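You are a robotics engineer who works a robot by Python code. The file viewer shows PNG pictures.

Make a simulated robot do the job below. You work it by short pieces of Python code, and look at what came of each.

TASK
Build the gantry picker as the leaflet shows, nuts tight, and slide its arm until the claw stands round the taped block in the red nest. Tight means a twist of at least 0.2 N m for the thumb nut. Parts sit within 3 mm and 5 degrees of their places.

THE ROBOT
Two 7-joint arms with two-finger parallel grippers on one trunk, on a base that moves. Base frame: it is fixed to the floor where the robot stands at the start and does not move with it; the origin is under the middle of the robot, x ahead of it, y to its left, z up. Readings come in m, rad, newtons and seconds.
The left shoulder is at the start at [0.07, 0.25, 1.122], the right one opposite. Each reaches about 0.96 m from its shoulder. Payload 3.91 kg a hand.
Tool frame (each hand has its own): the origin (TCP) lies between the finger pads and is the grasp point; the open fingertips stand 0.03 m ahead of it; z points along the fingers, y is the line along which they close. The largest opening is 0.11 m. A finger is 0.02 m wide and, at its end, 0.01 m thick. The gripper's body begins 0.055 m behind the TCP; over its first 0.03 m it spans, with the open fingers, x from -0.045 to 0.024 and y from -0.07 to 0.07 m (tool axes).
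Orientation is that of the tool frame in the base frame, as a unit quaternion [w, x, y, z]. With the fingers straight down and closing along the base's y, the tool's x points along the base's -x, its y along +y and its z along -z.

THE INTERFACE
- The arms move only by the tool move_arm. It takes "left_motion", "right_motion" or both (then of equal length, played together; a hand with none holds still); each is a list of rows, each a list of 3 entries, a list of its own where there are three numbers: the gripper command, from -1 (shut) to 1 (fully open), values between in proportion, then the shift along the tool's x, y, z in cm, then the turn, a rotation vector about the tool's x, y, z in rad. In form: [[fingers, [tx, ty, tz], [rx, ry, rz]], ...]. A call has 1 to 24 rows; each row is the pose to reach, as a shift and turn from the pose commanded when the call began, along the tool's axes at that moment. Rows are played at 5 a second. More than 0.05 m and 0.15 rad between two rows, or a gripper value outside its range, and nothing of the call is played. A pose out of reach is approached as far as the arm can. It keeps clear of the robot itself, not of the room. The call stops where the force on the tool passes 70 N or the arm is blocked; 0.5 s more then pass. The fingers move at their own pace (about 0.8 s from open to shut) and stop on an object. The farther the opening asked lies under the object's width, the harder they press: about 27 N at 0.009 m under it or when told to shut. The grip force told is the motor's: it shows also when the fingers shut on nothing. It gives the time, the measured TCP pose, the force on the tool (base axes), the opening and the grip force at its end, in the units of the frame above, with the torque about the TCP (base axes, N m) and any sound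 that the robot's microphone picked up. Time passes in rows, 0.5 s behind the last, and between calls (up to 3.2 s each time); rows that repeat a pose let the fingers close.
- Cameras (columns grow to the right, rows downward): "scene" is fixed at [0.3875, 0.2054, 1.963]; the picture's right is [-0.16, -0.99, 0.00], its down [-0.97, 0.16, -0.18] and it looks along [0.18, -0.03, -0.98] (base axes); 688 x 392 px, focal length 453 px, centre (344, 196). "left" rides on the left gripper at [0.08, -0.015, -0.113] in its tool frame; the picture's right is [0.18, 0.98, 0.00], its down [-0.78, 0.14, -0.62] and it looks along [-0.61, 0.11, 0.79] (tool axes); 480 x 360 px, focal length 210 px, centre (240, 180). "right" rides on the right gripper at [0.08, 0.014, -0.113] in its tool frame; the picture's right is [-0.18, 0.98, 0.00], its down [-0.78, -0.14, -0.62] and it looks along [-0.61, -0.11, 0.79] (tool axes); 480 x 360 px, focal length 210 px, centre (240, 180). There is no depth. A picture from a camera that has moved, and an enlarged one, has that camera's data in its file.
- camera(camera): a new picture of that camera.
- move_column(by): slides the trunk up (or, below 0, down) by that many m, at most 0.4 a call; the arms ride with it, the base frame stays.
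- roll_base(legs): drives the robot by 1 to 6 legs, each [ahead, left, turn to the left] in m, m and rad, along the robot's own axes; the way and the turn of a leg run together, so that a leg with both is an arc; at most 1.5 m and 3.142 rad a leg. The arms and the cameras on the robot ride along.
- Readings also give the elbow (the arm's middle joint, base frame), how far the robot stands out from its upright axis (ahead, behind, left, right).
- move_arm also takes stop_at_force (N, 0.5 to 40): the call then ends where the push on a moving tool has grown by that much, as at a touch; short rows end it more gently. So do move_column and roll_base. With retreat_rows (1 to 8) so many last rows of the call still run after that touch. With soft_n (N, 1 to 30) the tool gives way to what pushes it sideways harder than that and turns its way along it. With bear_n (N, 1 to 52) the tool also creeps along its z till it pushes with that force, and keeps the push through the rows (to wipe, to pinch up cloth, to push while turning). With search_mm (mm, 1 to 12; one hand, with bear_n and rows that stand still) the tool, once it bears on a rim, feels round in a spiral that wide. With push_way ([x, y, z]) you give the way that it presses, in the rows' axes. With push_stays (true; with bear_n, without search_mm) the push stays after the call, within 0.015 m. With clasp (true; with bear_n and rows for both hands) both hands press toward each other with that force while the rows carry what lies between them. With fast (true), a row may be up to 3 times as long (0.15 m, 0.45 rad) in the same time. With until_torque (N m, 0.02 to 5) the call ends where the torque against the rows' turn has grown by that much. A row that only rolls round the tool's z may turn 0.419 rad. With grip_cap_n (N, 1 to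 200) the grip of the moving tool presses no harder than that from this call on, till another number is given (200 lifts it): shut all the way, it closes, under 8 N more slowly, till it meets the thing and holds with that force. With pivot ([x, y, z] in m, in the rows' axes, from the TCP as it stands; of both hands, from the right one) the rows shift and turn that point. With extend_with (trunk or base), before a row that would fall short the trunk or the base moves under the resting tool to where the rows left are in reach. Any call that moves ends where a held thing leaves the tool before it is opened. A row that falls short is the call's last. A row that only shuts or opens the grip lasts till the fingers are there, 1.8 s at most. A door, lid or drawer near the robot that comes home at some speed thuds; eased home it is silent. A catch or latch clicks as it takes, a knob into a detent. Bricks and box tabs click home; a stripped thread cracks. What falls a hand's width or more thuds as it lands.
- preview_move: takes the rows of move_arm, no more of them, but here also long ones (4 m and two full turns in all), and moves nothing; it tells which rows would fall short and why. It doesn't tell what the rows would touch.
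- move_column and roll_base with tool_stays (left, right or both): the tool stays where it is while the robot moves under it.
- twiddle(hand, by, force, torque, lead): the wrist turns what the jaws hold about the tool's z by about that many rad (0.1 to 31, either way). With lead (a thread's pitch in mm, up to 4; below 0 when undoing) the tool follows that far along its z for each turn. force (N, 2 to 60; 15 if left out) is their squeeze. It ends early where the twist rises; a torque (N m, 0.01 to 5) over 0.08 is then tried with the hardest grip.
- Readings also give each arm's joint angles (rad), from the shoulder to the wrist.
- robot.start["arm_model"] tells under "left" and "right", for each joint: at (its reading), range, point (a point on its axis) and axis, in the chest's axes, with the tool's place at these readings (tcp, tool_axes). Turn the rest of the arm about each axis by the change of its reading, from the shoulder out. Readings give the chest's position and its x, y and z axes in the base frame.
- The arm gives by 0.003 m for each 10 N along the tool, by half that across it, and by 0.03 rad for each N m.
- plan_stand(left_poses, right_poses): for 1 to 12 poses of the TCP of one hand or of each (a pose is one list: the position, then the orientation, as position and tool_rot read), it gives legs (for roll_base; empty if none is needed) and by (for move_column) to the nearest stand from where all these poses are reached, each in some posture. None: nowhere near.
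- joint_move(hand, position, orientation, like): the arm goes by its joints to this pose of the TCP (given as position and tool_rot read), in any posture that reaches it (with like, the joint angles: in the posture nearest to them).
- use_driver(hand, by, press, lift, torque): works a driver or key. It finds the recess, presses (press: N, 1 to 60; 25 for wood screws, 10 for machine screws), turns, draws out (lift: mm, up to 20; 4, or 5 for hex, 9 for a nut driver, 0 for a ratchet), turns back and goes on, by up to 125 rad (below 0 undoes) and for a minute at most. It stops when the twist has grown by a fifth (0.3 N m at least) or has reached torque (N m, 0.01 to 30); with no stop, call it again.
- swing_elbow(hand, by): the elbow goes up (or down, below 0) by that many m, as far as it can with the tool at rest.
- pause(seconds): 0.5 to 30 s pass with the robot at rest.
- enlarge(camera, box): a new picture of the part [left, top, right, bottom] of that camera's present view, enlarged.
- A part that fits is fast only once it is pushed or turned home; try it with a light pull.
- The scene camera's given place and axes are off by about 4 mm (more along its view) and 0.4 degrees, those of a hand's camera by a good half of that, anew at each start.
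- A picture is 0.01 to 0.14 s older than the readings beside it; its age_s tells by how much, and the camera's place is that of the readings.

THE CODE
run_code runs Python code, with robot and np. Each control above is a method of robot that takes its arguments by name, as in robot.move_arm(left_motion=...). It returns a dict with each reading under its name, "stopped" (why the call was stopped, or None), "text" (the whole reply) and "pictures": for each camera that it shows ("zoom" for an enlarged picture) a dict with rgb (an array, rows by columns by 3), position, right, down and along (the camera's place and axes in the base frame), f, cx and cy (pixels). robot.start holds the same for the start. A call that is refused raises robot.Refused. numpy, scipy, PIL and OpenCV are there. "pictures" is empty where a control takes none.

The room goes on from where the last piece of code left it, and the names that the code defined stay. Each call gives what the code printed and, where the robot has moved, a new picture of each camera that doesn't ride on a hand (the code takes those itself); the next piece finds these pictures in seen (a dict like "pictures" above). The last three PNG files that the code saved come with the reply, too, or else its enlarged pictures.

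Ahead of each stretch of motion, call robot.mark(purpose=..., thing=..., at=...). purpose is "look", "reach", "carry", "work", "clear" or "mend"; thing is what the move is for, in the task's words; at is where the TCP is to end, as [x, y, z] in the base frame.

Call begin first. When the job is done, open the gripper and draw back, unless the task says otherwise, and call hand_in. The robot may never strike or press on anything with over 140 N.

Request:
begin()

```text
The code runs in /workdir/runs/start0.
time_s: 0.0
left_position: [0.5823, 0.2574, 1.1681]
left_tool_rot: [0.0, -0.001, 1.0, 0.0]
left_force: [0.6, 0.4, -0.5]
left_ft_torque: [-0.01, 0.0, 0.0]
left_gripper_width: 0.11
left_grip_force: 0.2
left_joint angles: [1.808, 0.759, -1.278, 1.614, -1.363, 2.011, -2.213]
left_elbow: [0.3592, 0.5092, 1.1979]
right_position: [0.4357, -0.2466, 1.1298]
right_tool_rot: [-0.002, 0.0, 1.0, 0.0]
right_force: [-0.3, -0.1, 0.2]
right_ft_torque: [0.05, 0.0, 0.0]
right_gripper_width: 0.1098
right_grip_force: 0.1
right_joint angles: [1.674, 0.93, -1.086, 2.119, -1.199, 2.011, -1.854]
right_elbow: [0.3202, -0.5613, 1.1594]
trunk travel left (down, up): [-0.557, 0.383]
robot x, y, heading: [0.0008, 0.001, -0.001]
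stands out: [0.64, 0.29, 0.593, 0.64]
chest position: [0.005, -0.0005, 1.1211]
chest axes: [[1.0, 0.0, -0.0038], [0.0, 1.0, 0.0001], [0.0038, -0.0001, 1.0]]
at 0 s; pictures: scene
```

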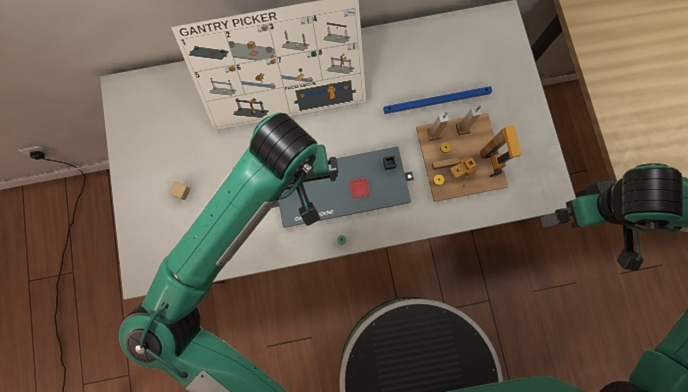

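```python
from PIL import Image
def save(p,name,scale=1):
    im=Image.fromarray(np.asarray(p['rgb']).astype('uint8'))
    if scale!=1: im=im.resize((int(im.width*scale),int(im.height*scale)),Image.LANCZOS)
    im.save(name); return im
print(robot.start.keys())
r=robot.enlarge(camera='scene',box=[170,0,370,130]); z=r['pictures']['zoom']; print(z['rgb'].shape, {k:v for k,v in z.items() if k!='rgb'}); save(z,'a.png')
r=robot.enlarge(camera='scene',box=[375,75,535,210]); save(r['pictures']['zoom'],'b.png')
r=robot.enlarge(camera='scene',box=[260,135,425,255]); save(r['pictures']['zoom'],'c.png')
```

```text
dict_keys(['stopped', 'text', 'time_s', 'left_position', 'left_tool_rot', 'left_force', 'left_ft_torque', 'left_gripper_width', 'left_grip_force', 'left_joint angles', 'left_elbow', 'right_position', 'right_tool_rot', 'right_force', 'right_ft_torque', 'right_gripper_width', 'right_grip_force', 'right_joint angles', 'right_elbow', 'trunk travel left (down, up)', 'robot x, y, heading', 'stands out', 'chest position', 'chest axes', 'pictures', 'arm_model'])
(392, 688, 3) {'position': array([0.3875, 0.2054, 1.963 ]), 'right': array([-0.1633, -0.9866,  0.    ]), 'down': array([-0.9697,  0.1605, -0.1842]), 'along': array([ 0.1817, -0.0301, -0.9829]), 'f': 1365.7, 'cx': 567.1, 'cy': 591.0, 'age_s': 0.061}
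at 0 s; pictures: a.png, b.png, c.png
```

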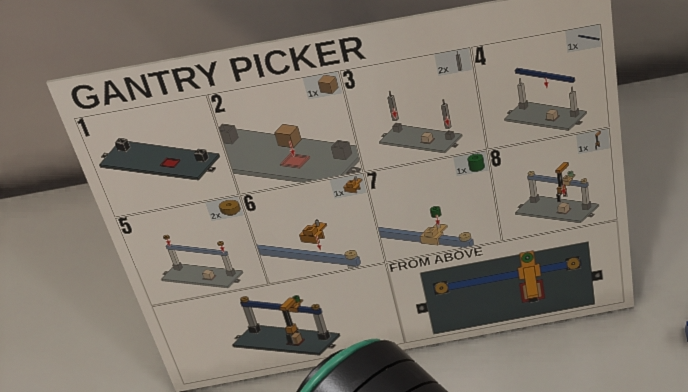

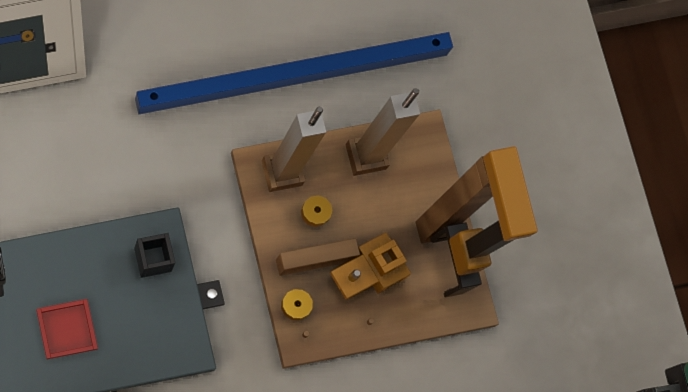

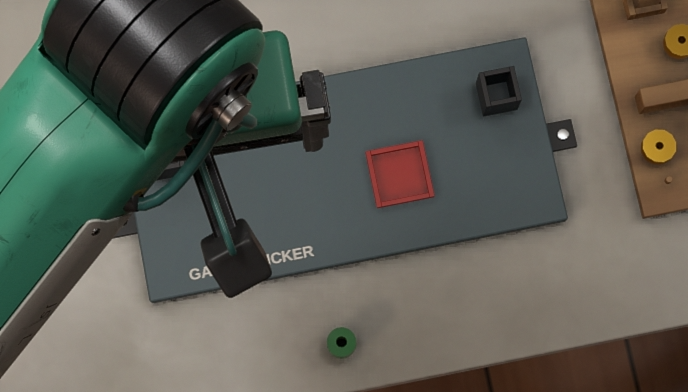

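```python
def zoom(box,name,cam='scene',scale=1.5):
    r=robot.enlarge(camera=cam,box=box); z=r['pictures']['zoom']; save(z,name,scale); return z
zoom([185,20,285,77],'a.png',scale=2)
zoom([265,3,365,60],'b.png',scale=2)
zoom([190,52,290,109],'c.png',scale=2)
```

```text
at 0 s; pictures: a.png, b.png, c.png
```

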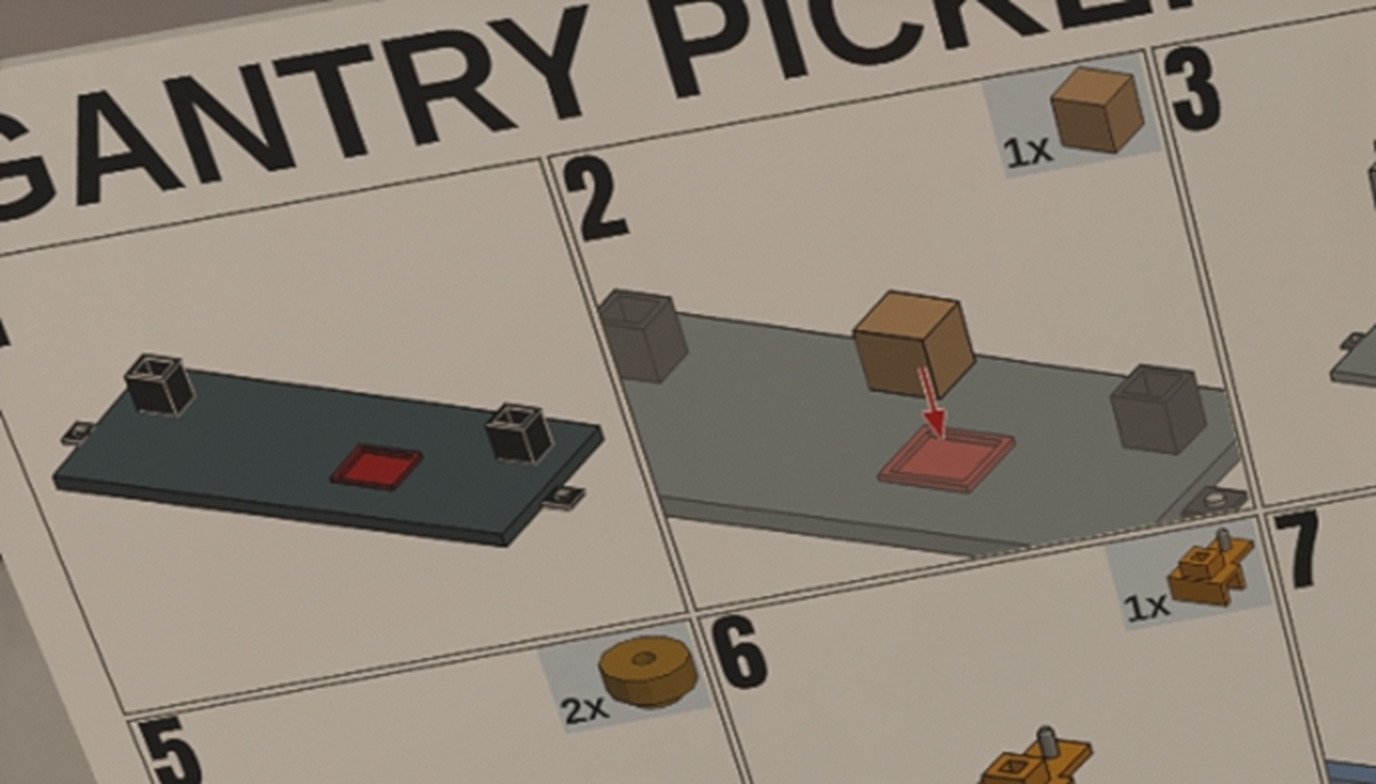

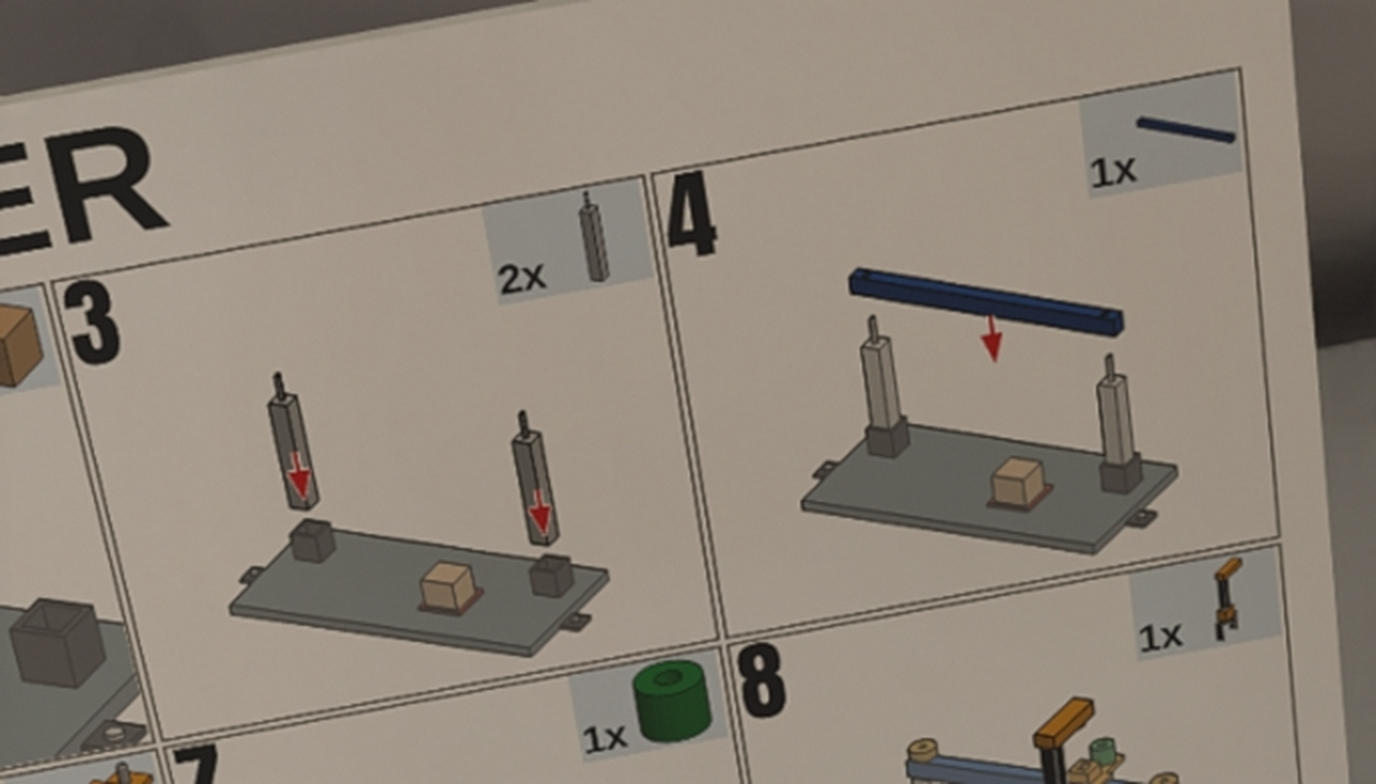

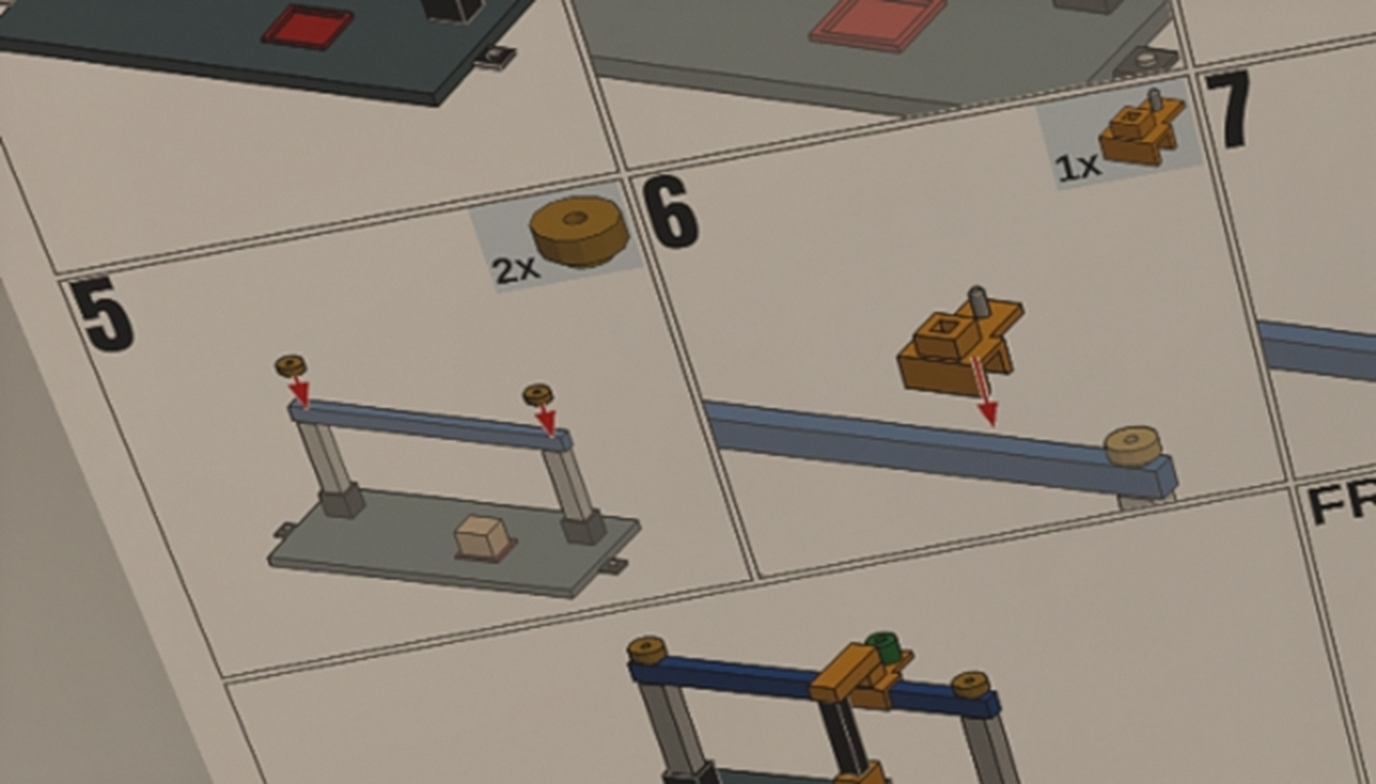

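```python
zoom([270,38,370,95],'a.png',scale=2)
zoom([280,70,370,121],'b.png',scale=2)
zoom([205,82,295,133],'c.png',scale=2)
```

```text
at 0 s; pictures: a.png, b.png, c.png
```

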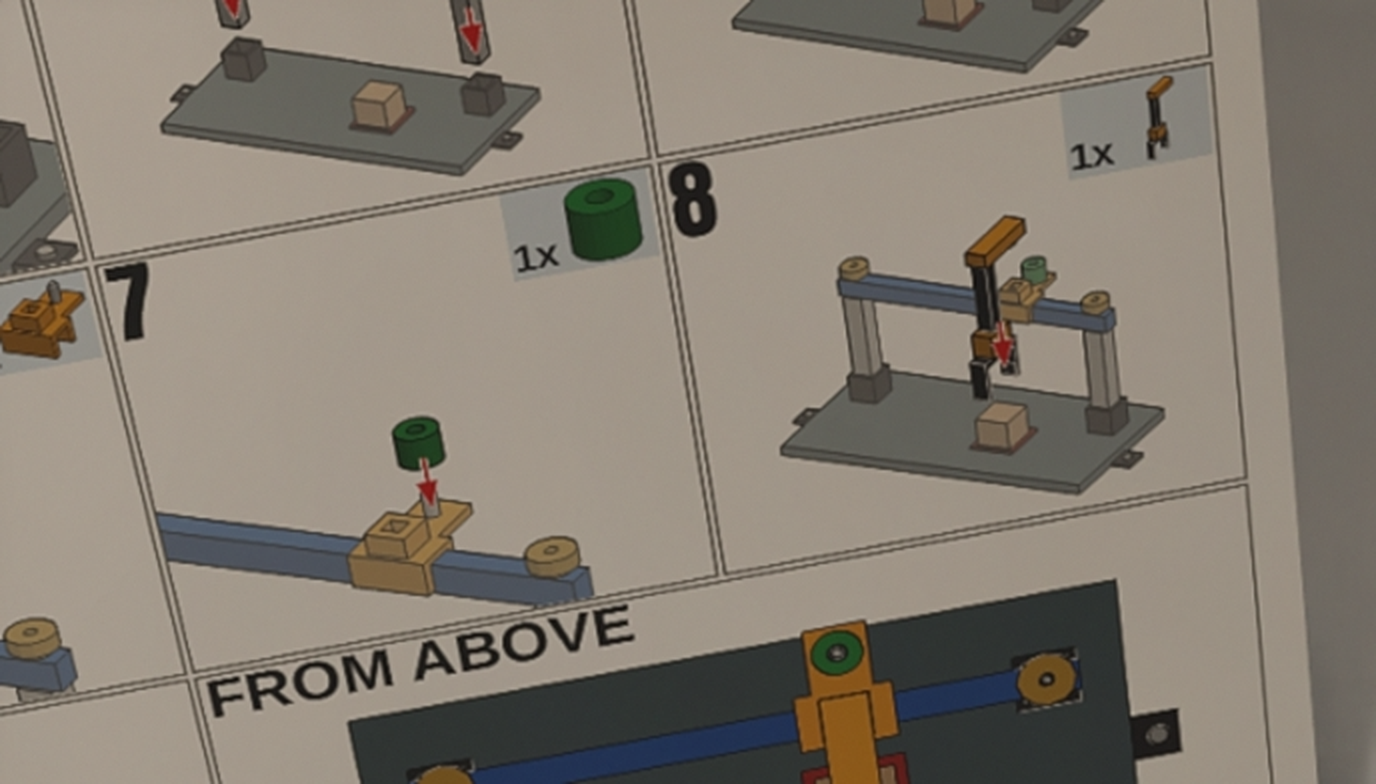

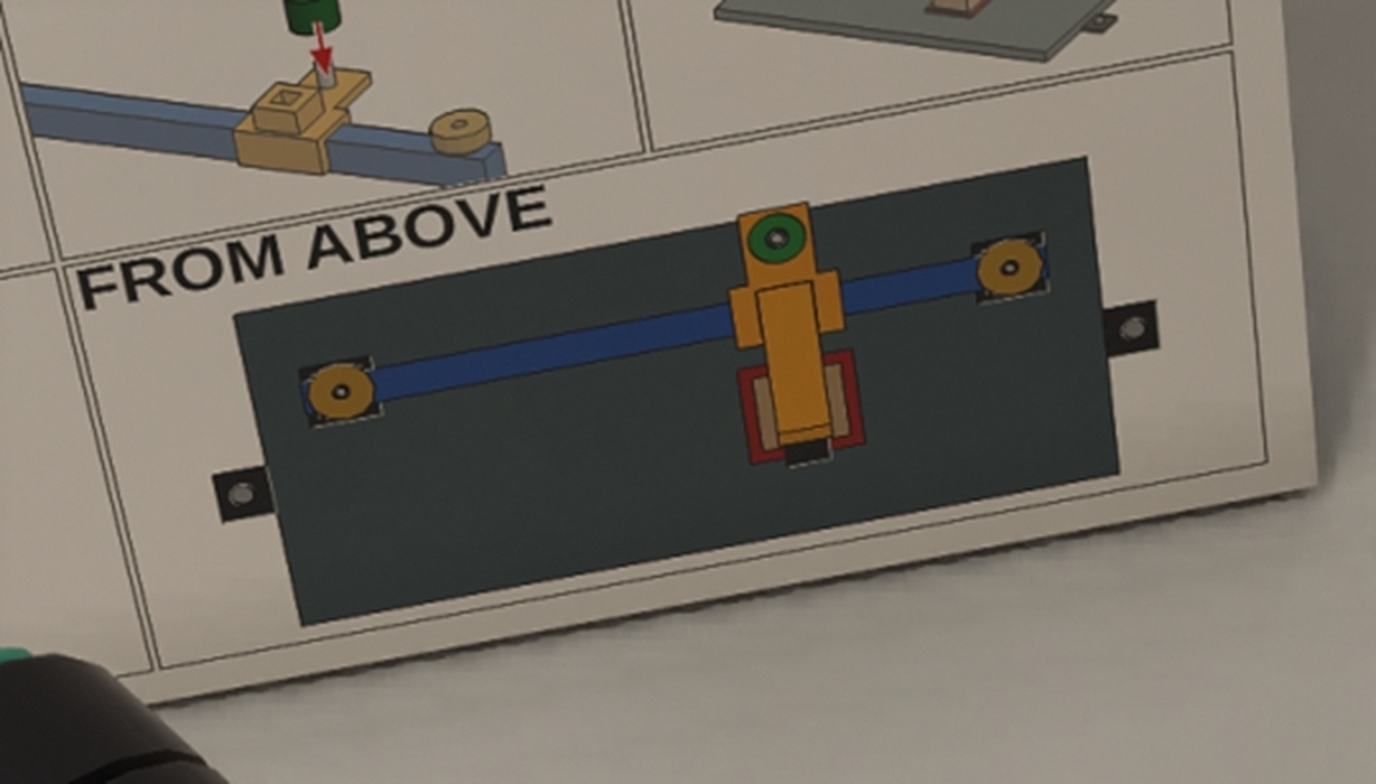

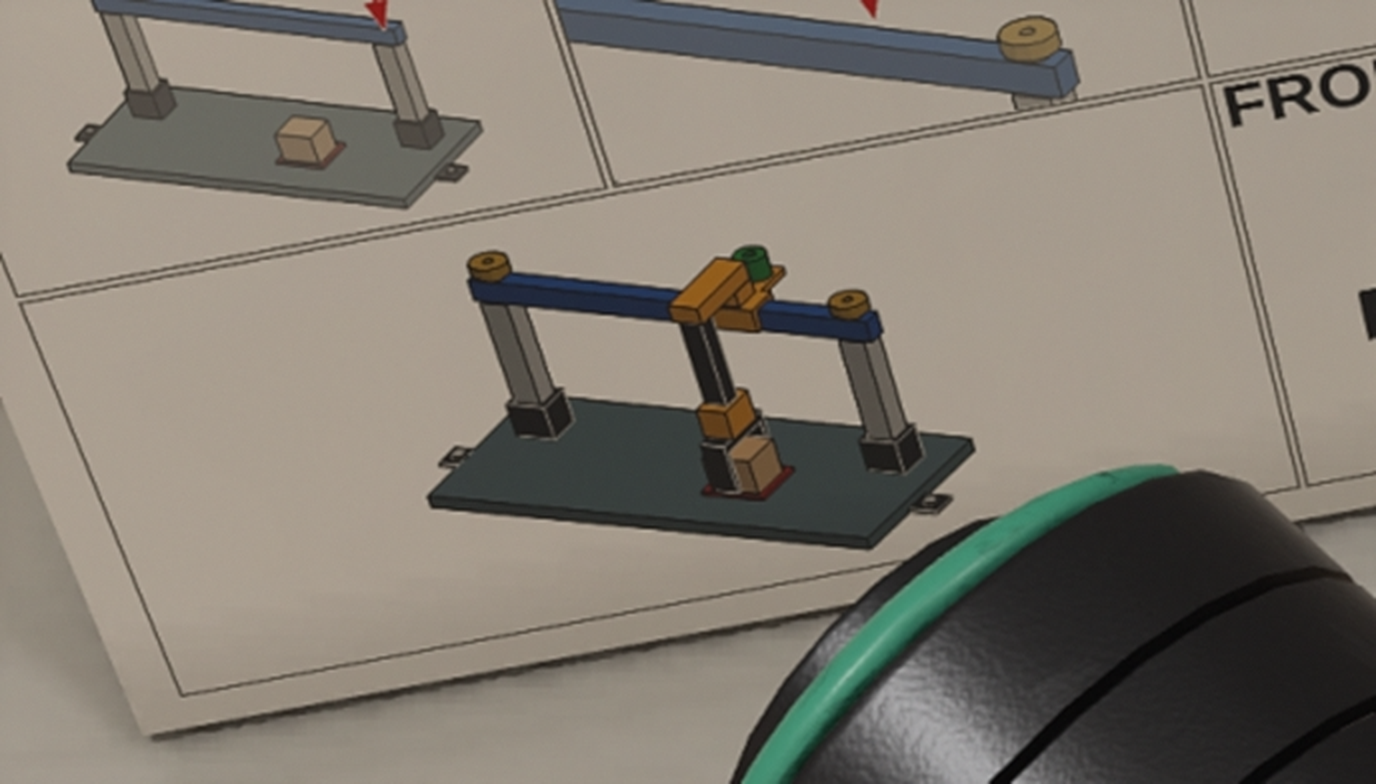

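```python
L0=robot.camera(camera='left')['pictures']['left']; save(L0,'a.png',2)
R0=robot.camera(camera='right')['pictures']['right']; save(R0,'b.png',2)
S0=robot.camera(camera='scene')['pictures']['scene']; save(S0,'c.png',2)
for p in (L0,R0,S0): print({k:v for k,v in p.items() if k!='rgb'})
print(robot.start['arm_model'])
```

```text
{'position': array([0.5022, 0.2429, 1.2828]), 'right': array([-1.786e-01,  9.839e-01,  2.000e-04]), 'down': array([0.7758, 0.1408, 0.615 ]), 'along': array([ 0.6052,  0.11  , -0.7885]), 'f': 209.5, 'cx': 240.0, 'cy': 180.0, 'age_s': 0.031}
{'position': array([ 0.3567, -0.2323,  1.242 ]), 'right': array([0.1783, 0.984 , 0.    ]), 'down': array([ 0.776 , -0.1405,  0.6149]), 'along': array([ 0.605 , -0.1096, -0.7887]), 'f': 209.5, 'cx': 240.0, 'cy': 180.0, 'age_s': 0.054}
{'position': array([0.3875, 0.2054, 1.963 ]), 'right': array([-0.1633, -0.9866,  0.    ]), 'down': array([-0.9697,  0.1605, -0.1842]), 'along': array([ 0.1817, -0.0301, -0.9829]), 'f': 452.9, 'cx': 344.0, 'cy': 196.0, 'age_s': 0.061}
{'left': {'at': [1.80851, 0.75922, -1.27758, 1.61443, -1.36275, 2.01114, -2.21378], 'range': [[-1.15192, 2.96706], [-0.40143, 2.56563], [-2.56563, 2.56563], [0.03491, 2.51327], [-2.86234, 2.86234], [-2.00713, 2.00713], [-3.00197, 3.00197]], 'point': [[0.0658, 0.1745, 0.0006], [0.0658, 0.2501, 0.0006], [0.1503, 0.3327, 0.0214], [0.3589, 0.5116, 0.0787], [0.4374, 0.439, 0.1335], [0.5731, 0.257, 0.2417], [0.5735, 0.257, 0.1867]], 'axis': [[0.0, -1.0, 0.0001], [-0.2391, 0.0001, 0.971], [-0.7043, -0.6884, -0.1734], [0.4221, -0.2097, -0.882], [-0.5395, 0.7237, -0.4303], [0.8, 0.6, 0.0061], [-0.0075, -0.0001, 1.0]], 'slides': [False, False, False, False, False, False, False], 'tcp': [0.5745, 0.257, 0.0517], 'tool_axes': [[-1.0, -0.0004, -0.0075], [-0.0004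, 1.0, 0.0001], [0.0075, 0.0001, -1.0]]}, 'right': {'at': [1.67342, 0.93009, -1.08594, 2.11918, -1.19834, 2.00992, -1.85371], 'range': [[-1.15192, 2.96706], [-0.40143, 2.56563], [-2.56563, 2.56563], [0.03491, 2.51327], [-2.86234, 2.86234], [-2.00713, 2.00713], [-3.00197, 3.00197]], 'point': [[0.0658, -0.1743, 0.0006], [0.0658, -0.2499, 0.0006], [0.1371, -0.3461, 0.0082], [0.3167, -0.56, 0.0368], [0.3632, -0.4652, 0.094], [0.4261, -0.2465, 0.2014], [0.4264, -0.2465, 0.1464]], 'axis': [[0.0, -1.0, 0.0001], [0.1062, -0.0001, -0.9943], [0.5944, -0.8017, 0.0636], [-0.4655, -0.2785, 0.8401], [0.2498, 0.8693, 0.4266], [-0.9603, 0.2791, -0.0064], [0.0066, -0.0002, -1.0]], 'slides': [False, False, False, False, False, False, False], 'tcp': [0.4273, -0.2466, 0.0114], 'tool_axes': [[-1.0, -0.0001, -0.0066], [-0.0001, 1.0, -0.0002], [0.0066, -0.0002, -1.0]]}}
at 0 s; pictures: a.png, b.png, c.png
```

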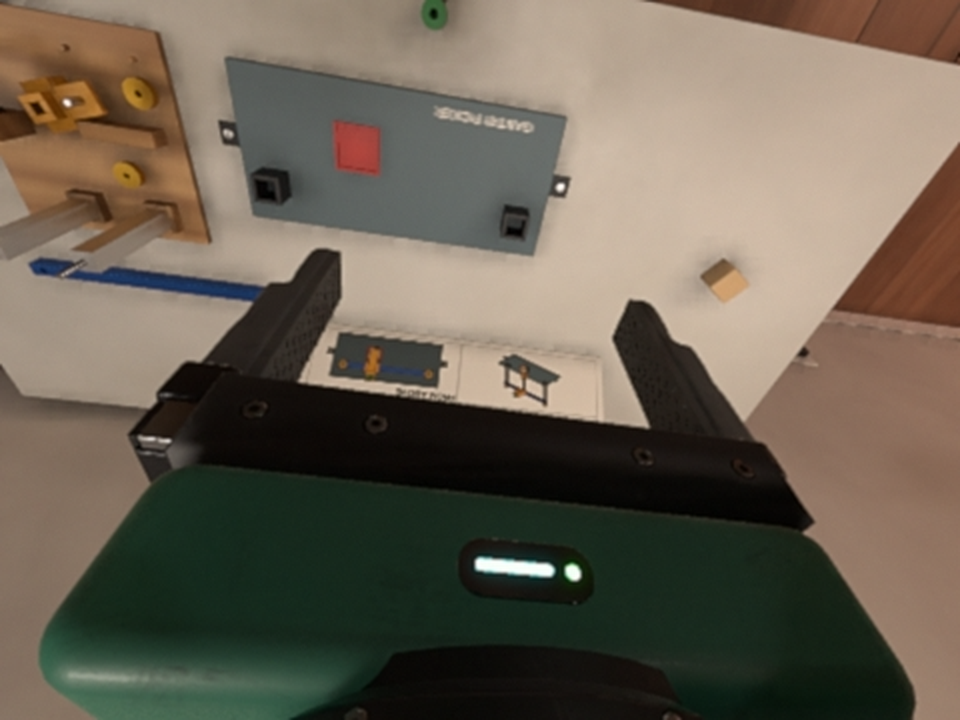

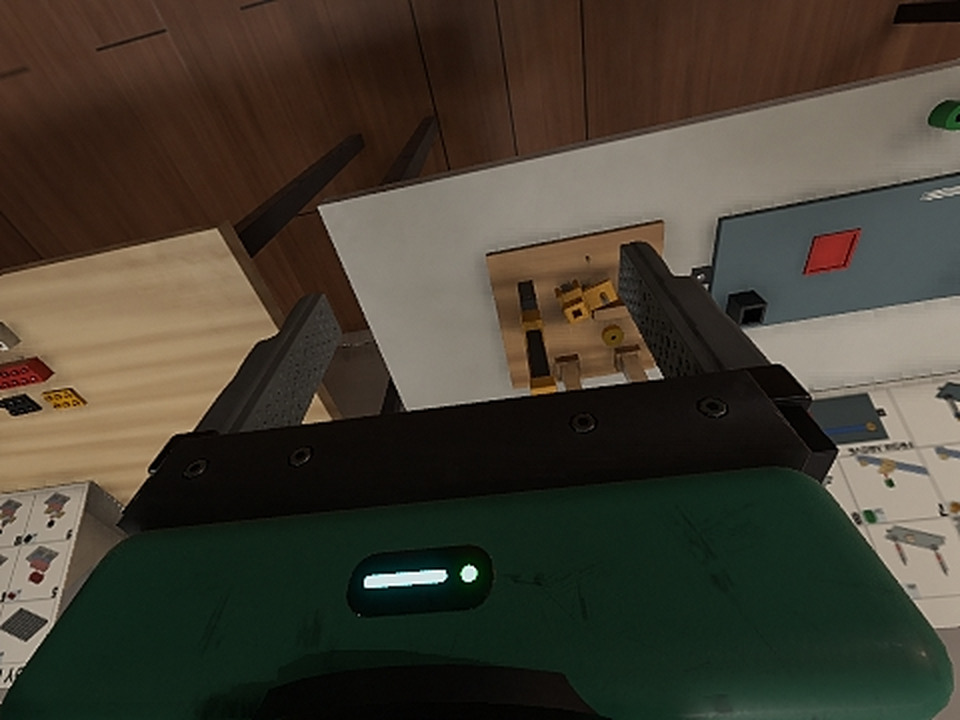

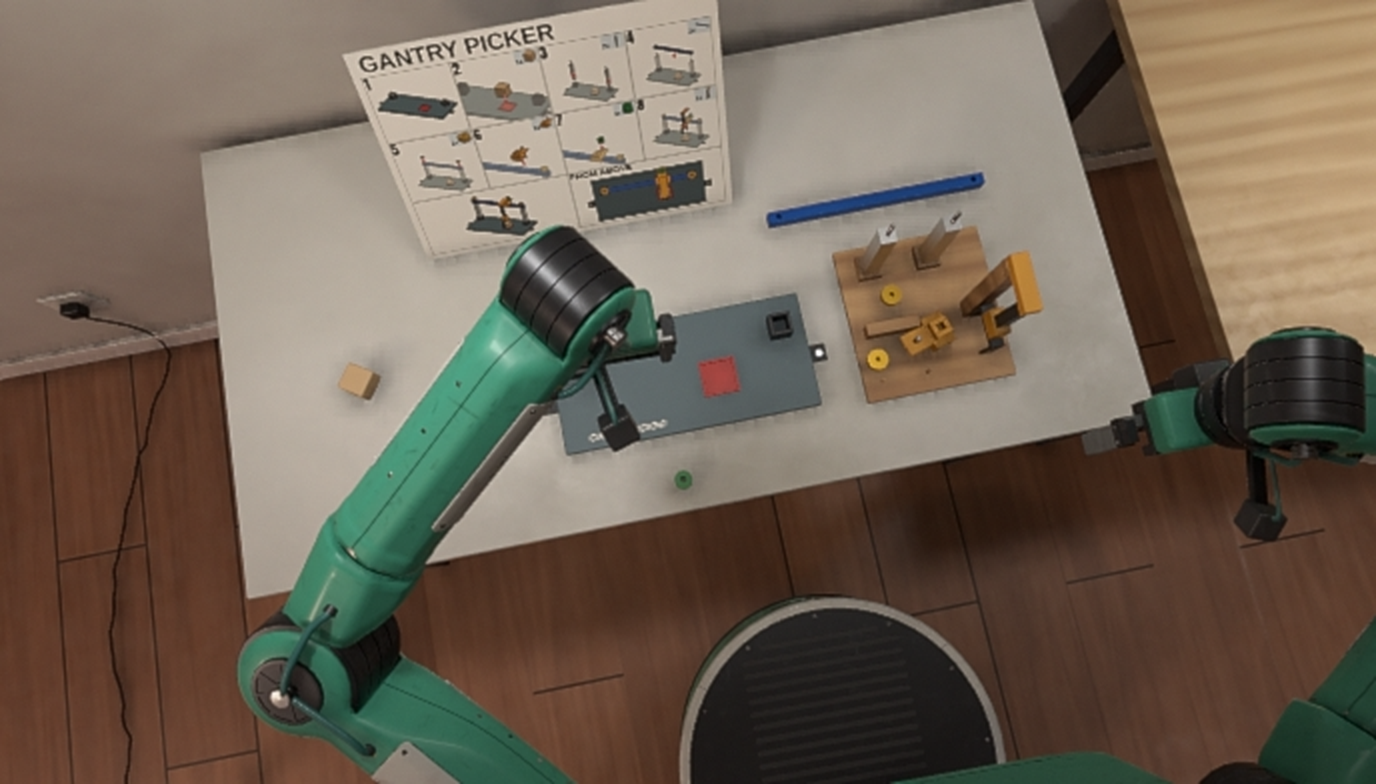

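```python
Z={}
def zoom(box,name,cam='scene',scale=2,key=None):
    r=robot.enlarge(camera=cam,box=box); z=r['pictures']['zoom']; save(z,name,scale); z['scale']=scale
    if key: Z[key]=z
    return z
zoom([410,100,525,165],'a.png',key='s_tray_top')
zoom([410,140,525,205],'b.png',key='s_tray_bot')
zoom([0,10,120,100],'c.png',cam='left',key='l_tray',scale=2.5)
for k in Z: print(k,Z[k]['rgb'].shape,Z[k]['f'],Z[k]['cx'],Z[k]['cy'])
```

```text
s_tray_top (392, 688, 3) 2709.7 -394.9 575.9
s_tray_bot (392, 688, 3) 2709.7 -394.9 336.6
l_tray (360, 480, 3) 838.2 960.0 680.0
at 0 s; pictures: a.png, b.png, c.png
```

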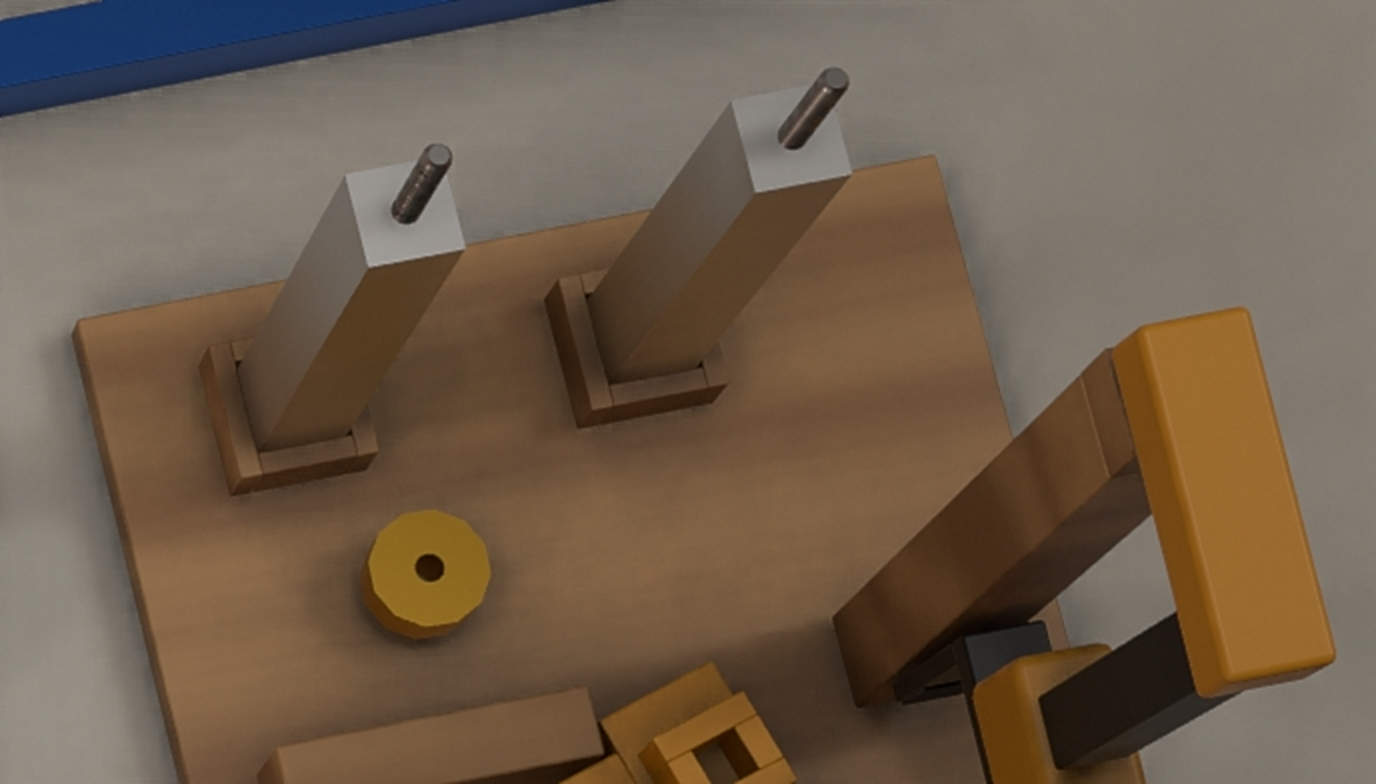

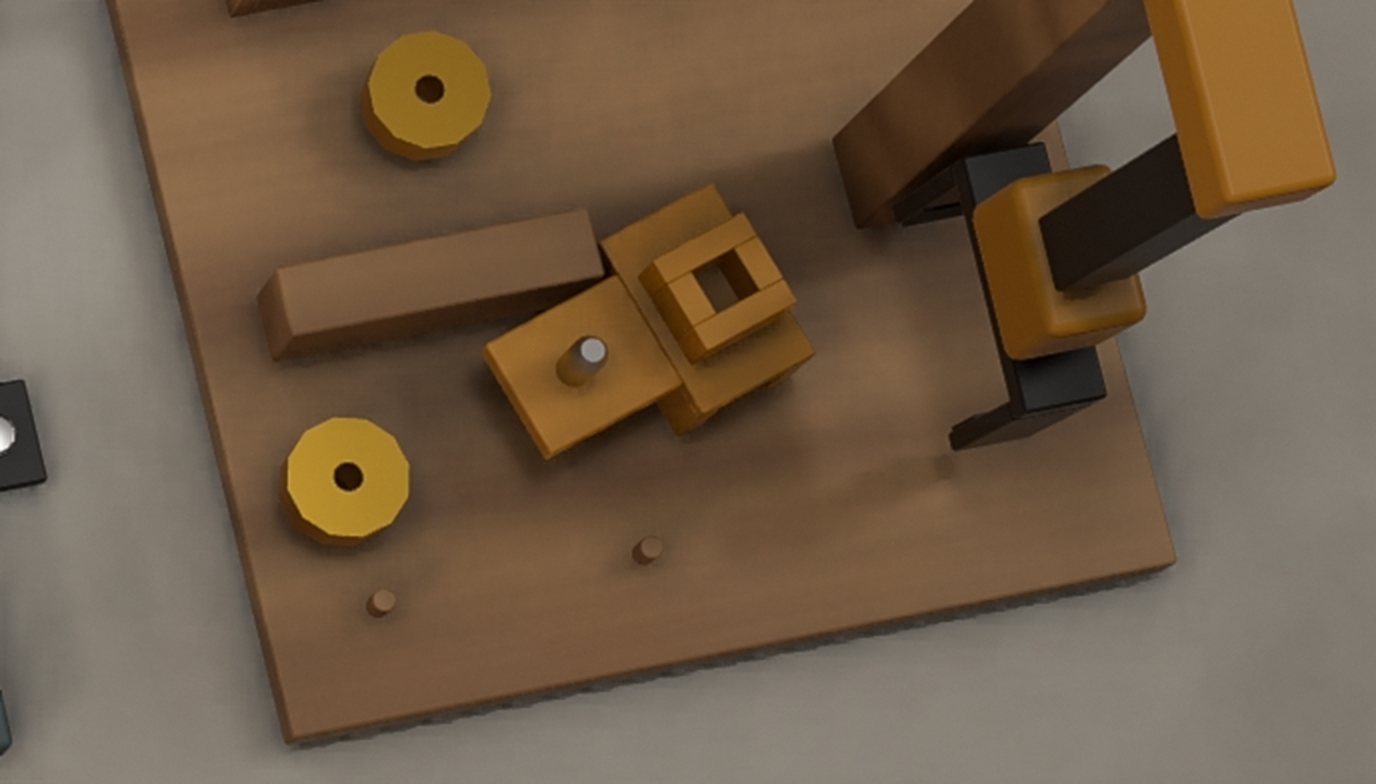

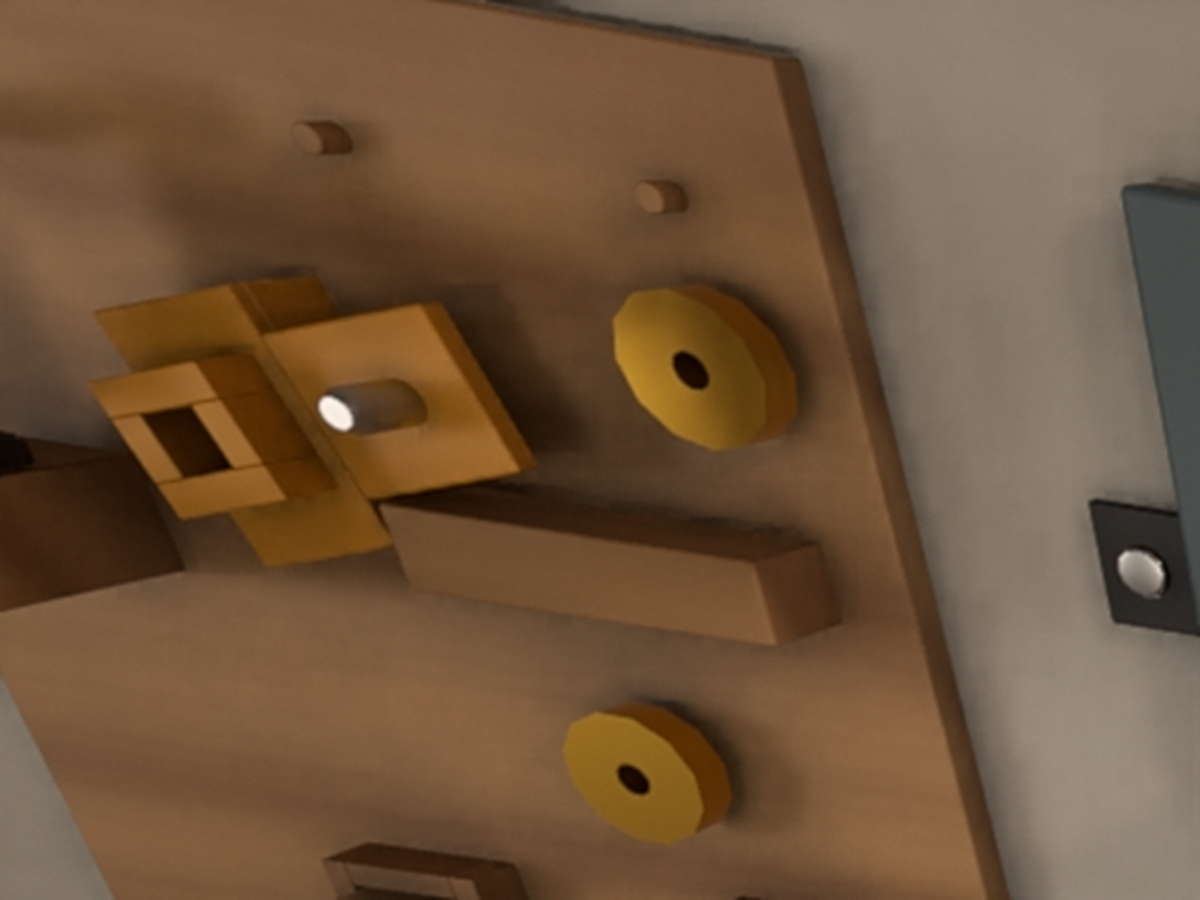

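```python
zoom([235,110,355,200],'a.png',cam='right',key='r_tray',scale=2.5)
zoom([0,70,120,160],'b.png',cam='left',key='l_posts',scale=2.5)
zoom([100,0,300,150],'c.png',cam='left',key='l_plate',scale=2.5)
```

```text
at 0 s; pictures: a.png, b.png, c.png
```

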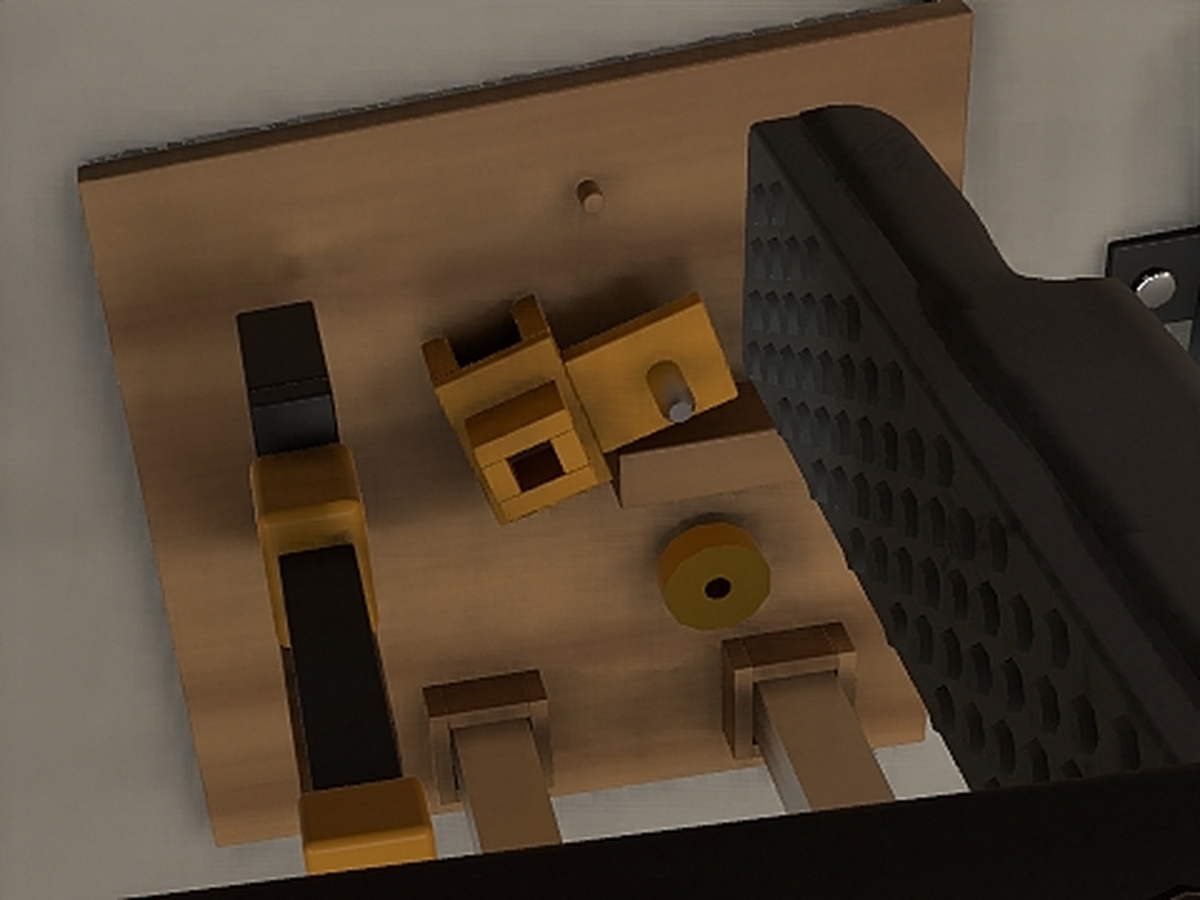

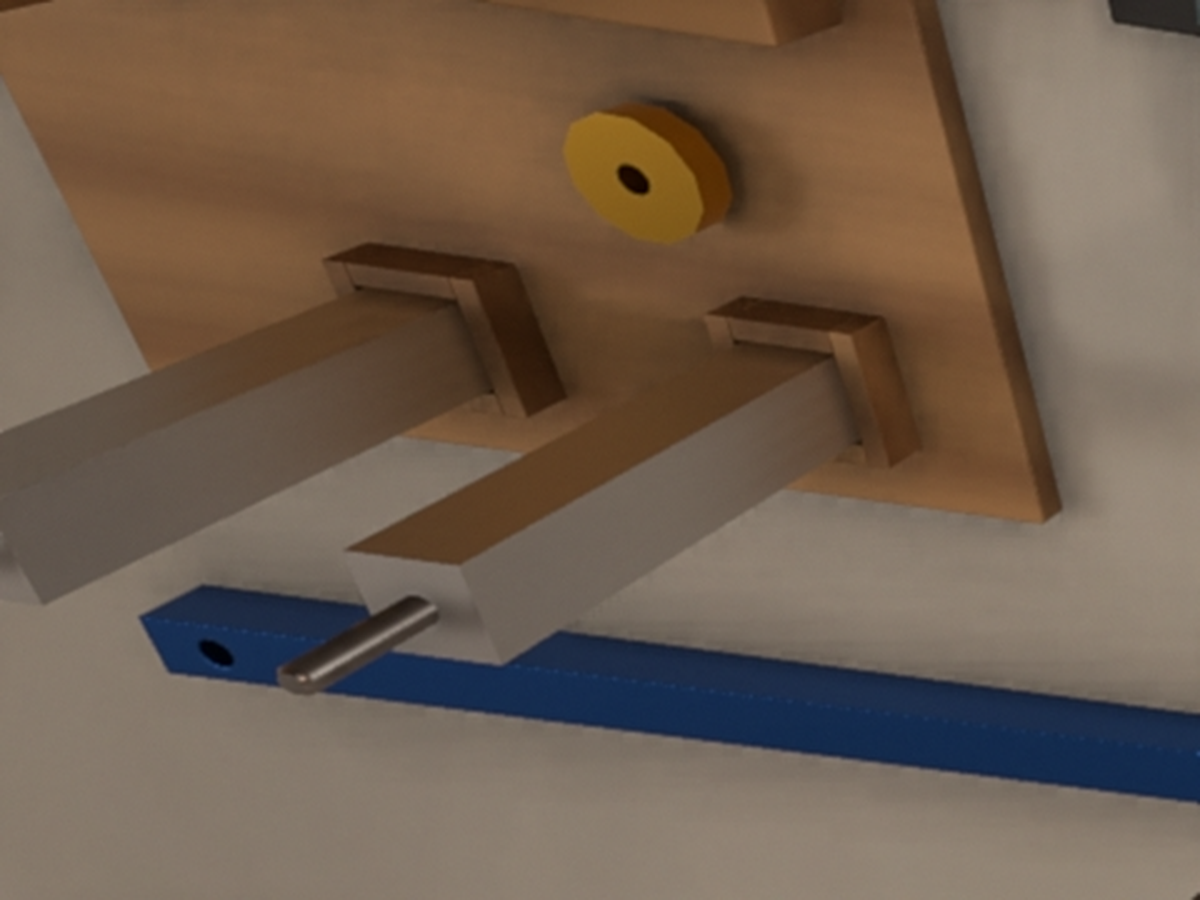

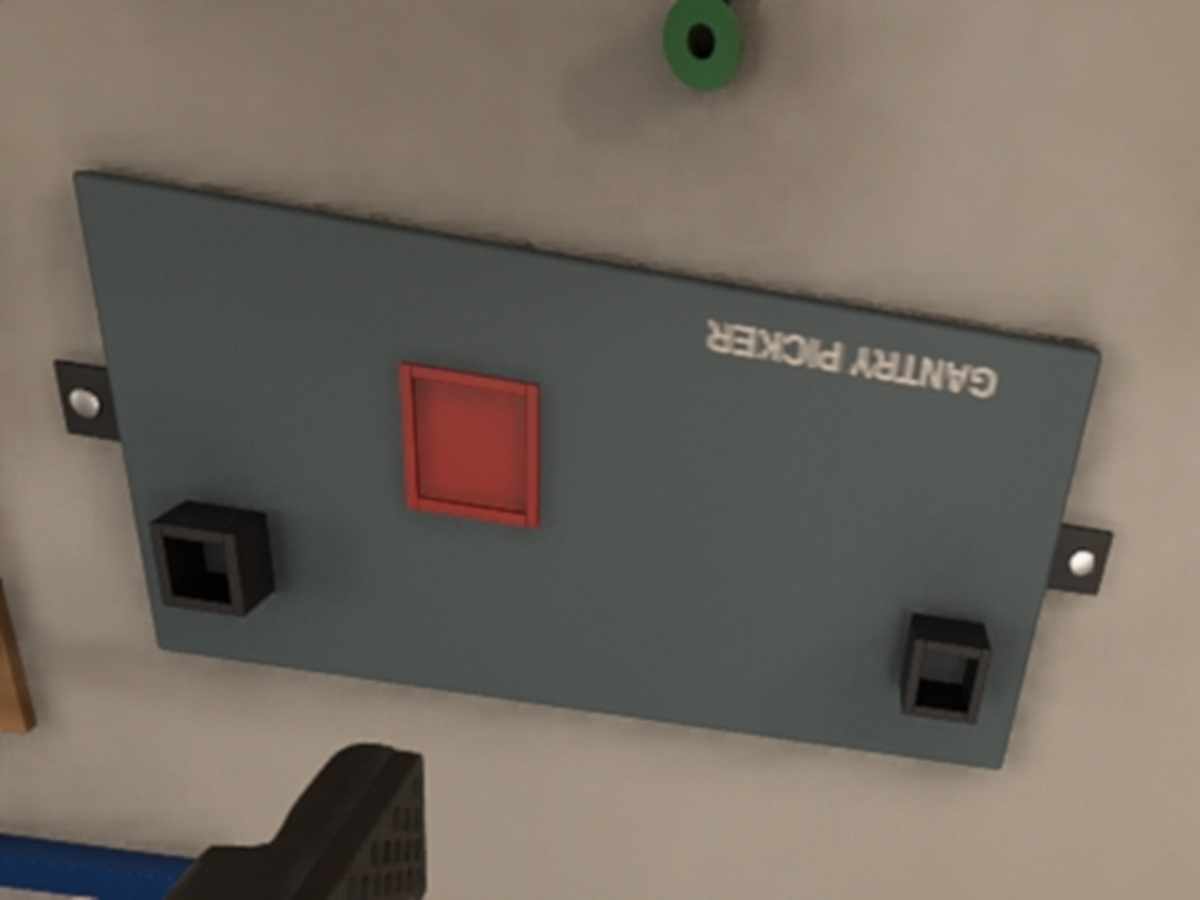

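```python
zoom([320,140,435,205],'a.png',key='s_plate')
zoom([125,157,240,222],'b.png',key='s_block')
zoom([380,70,495,135],'c.png',key='s_beam')
```

```text
at 0 s; pictures: a.png, b.png, c.png
```

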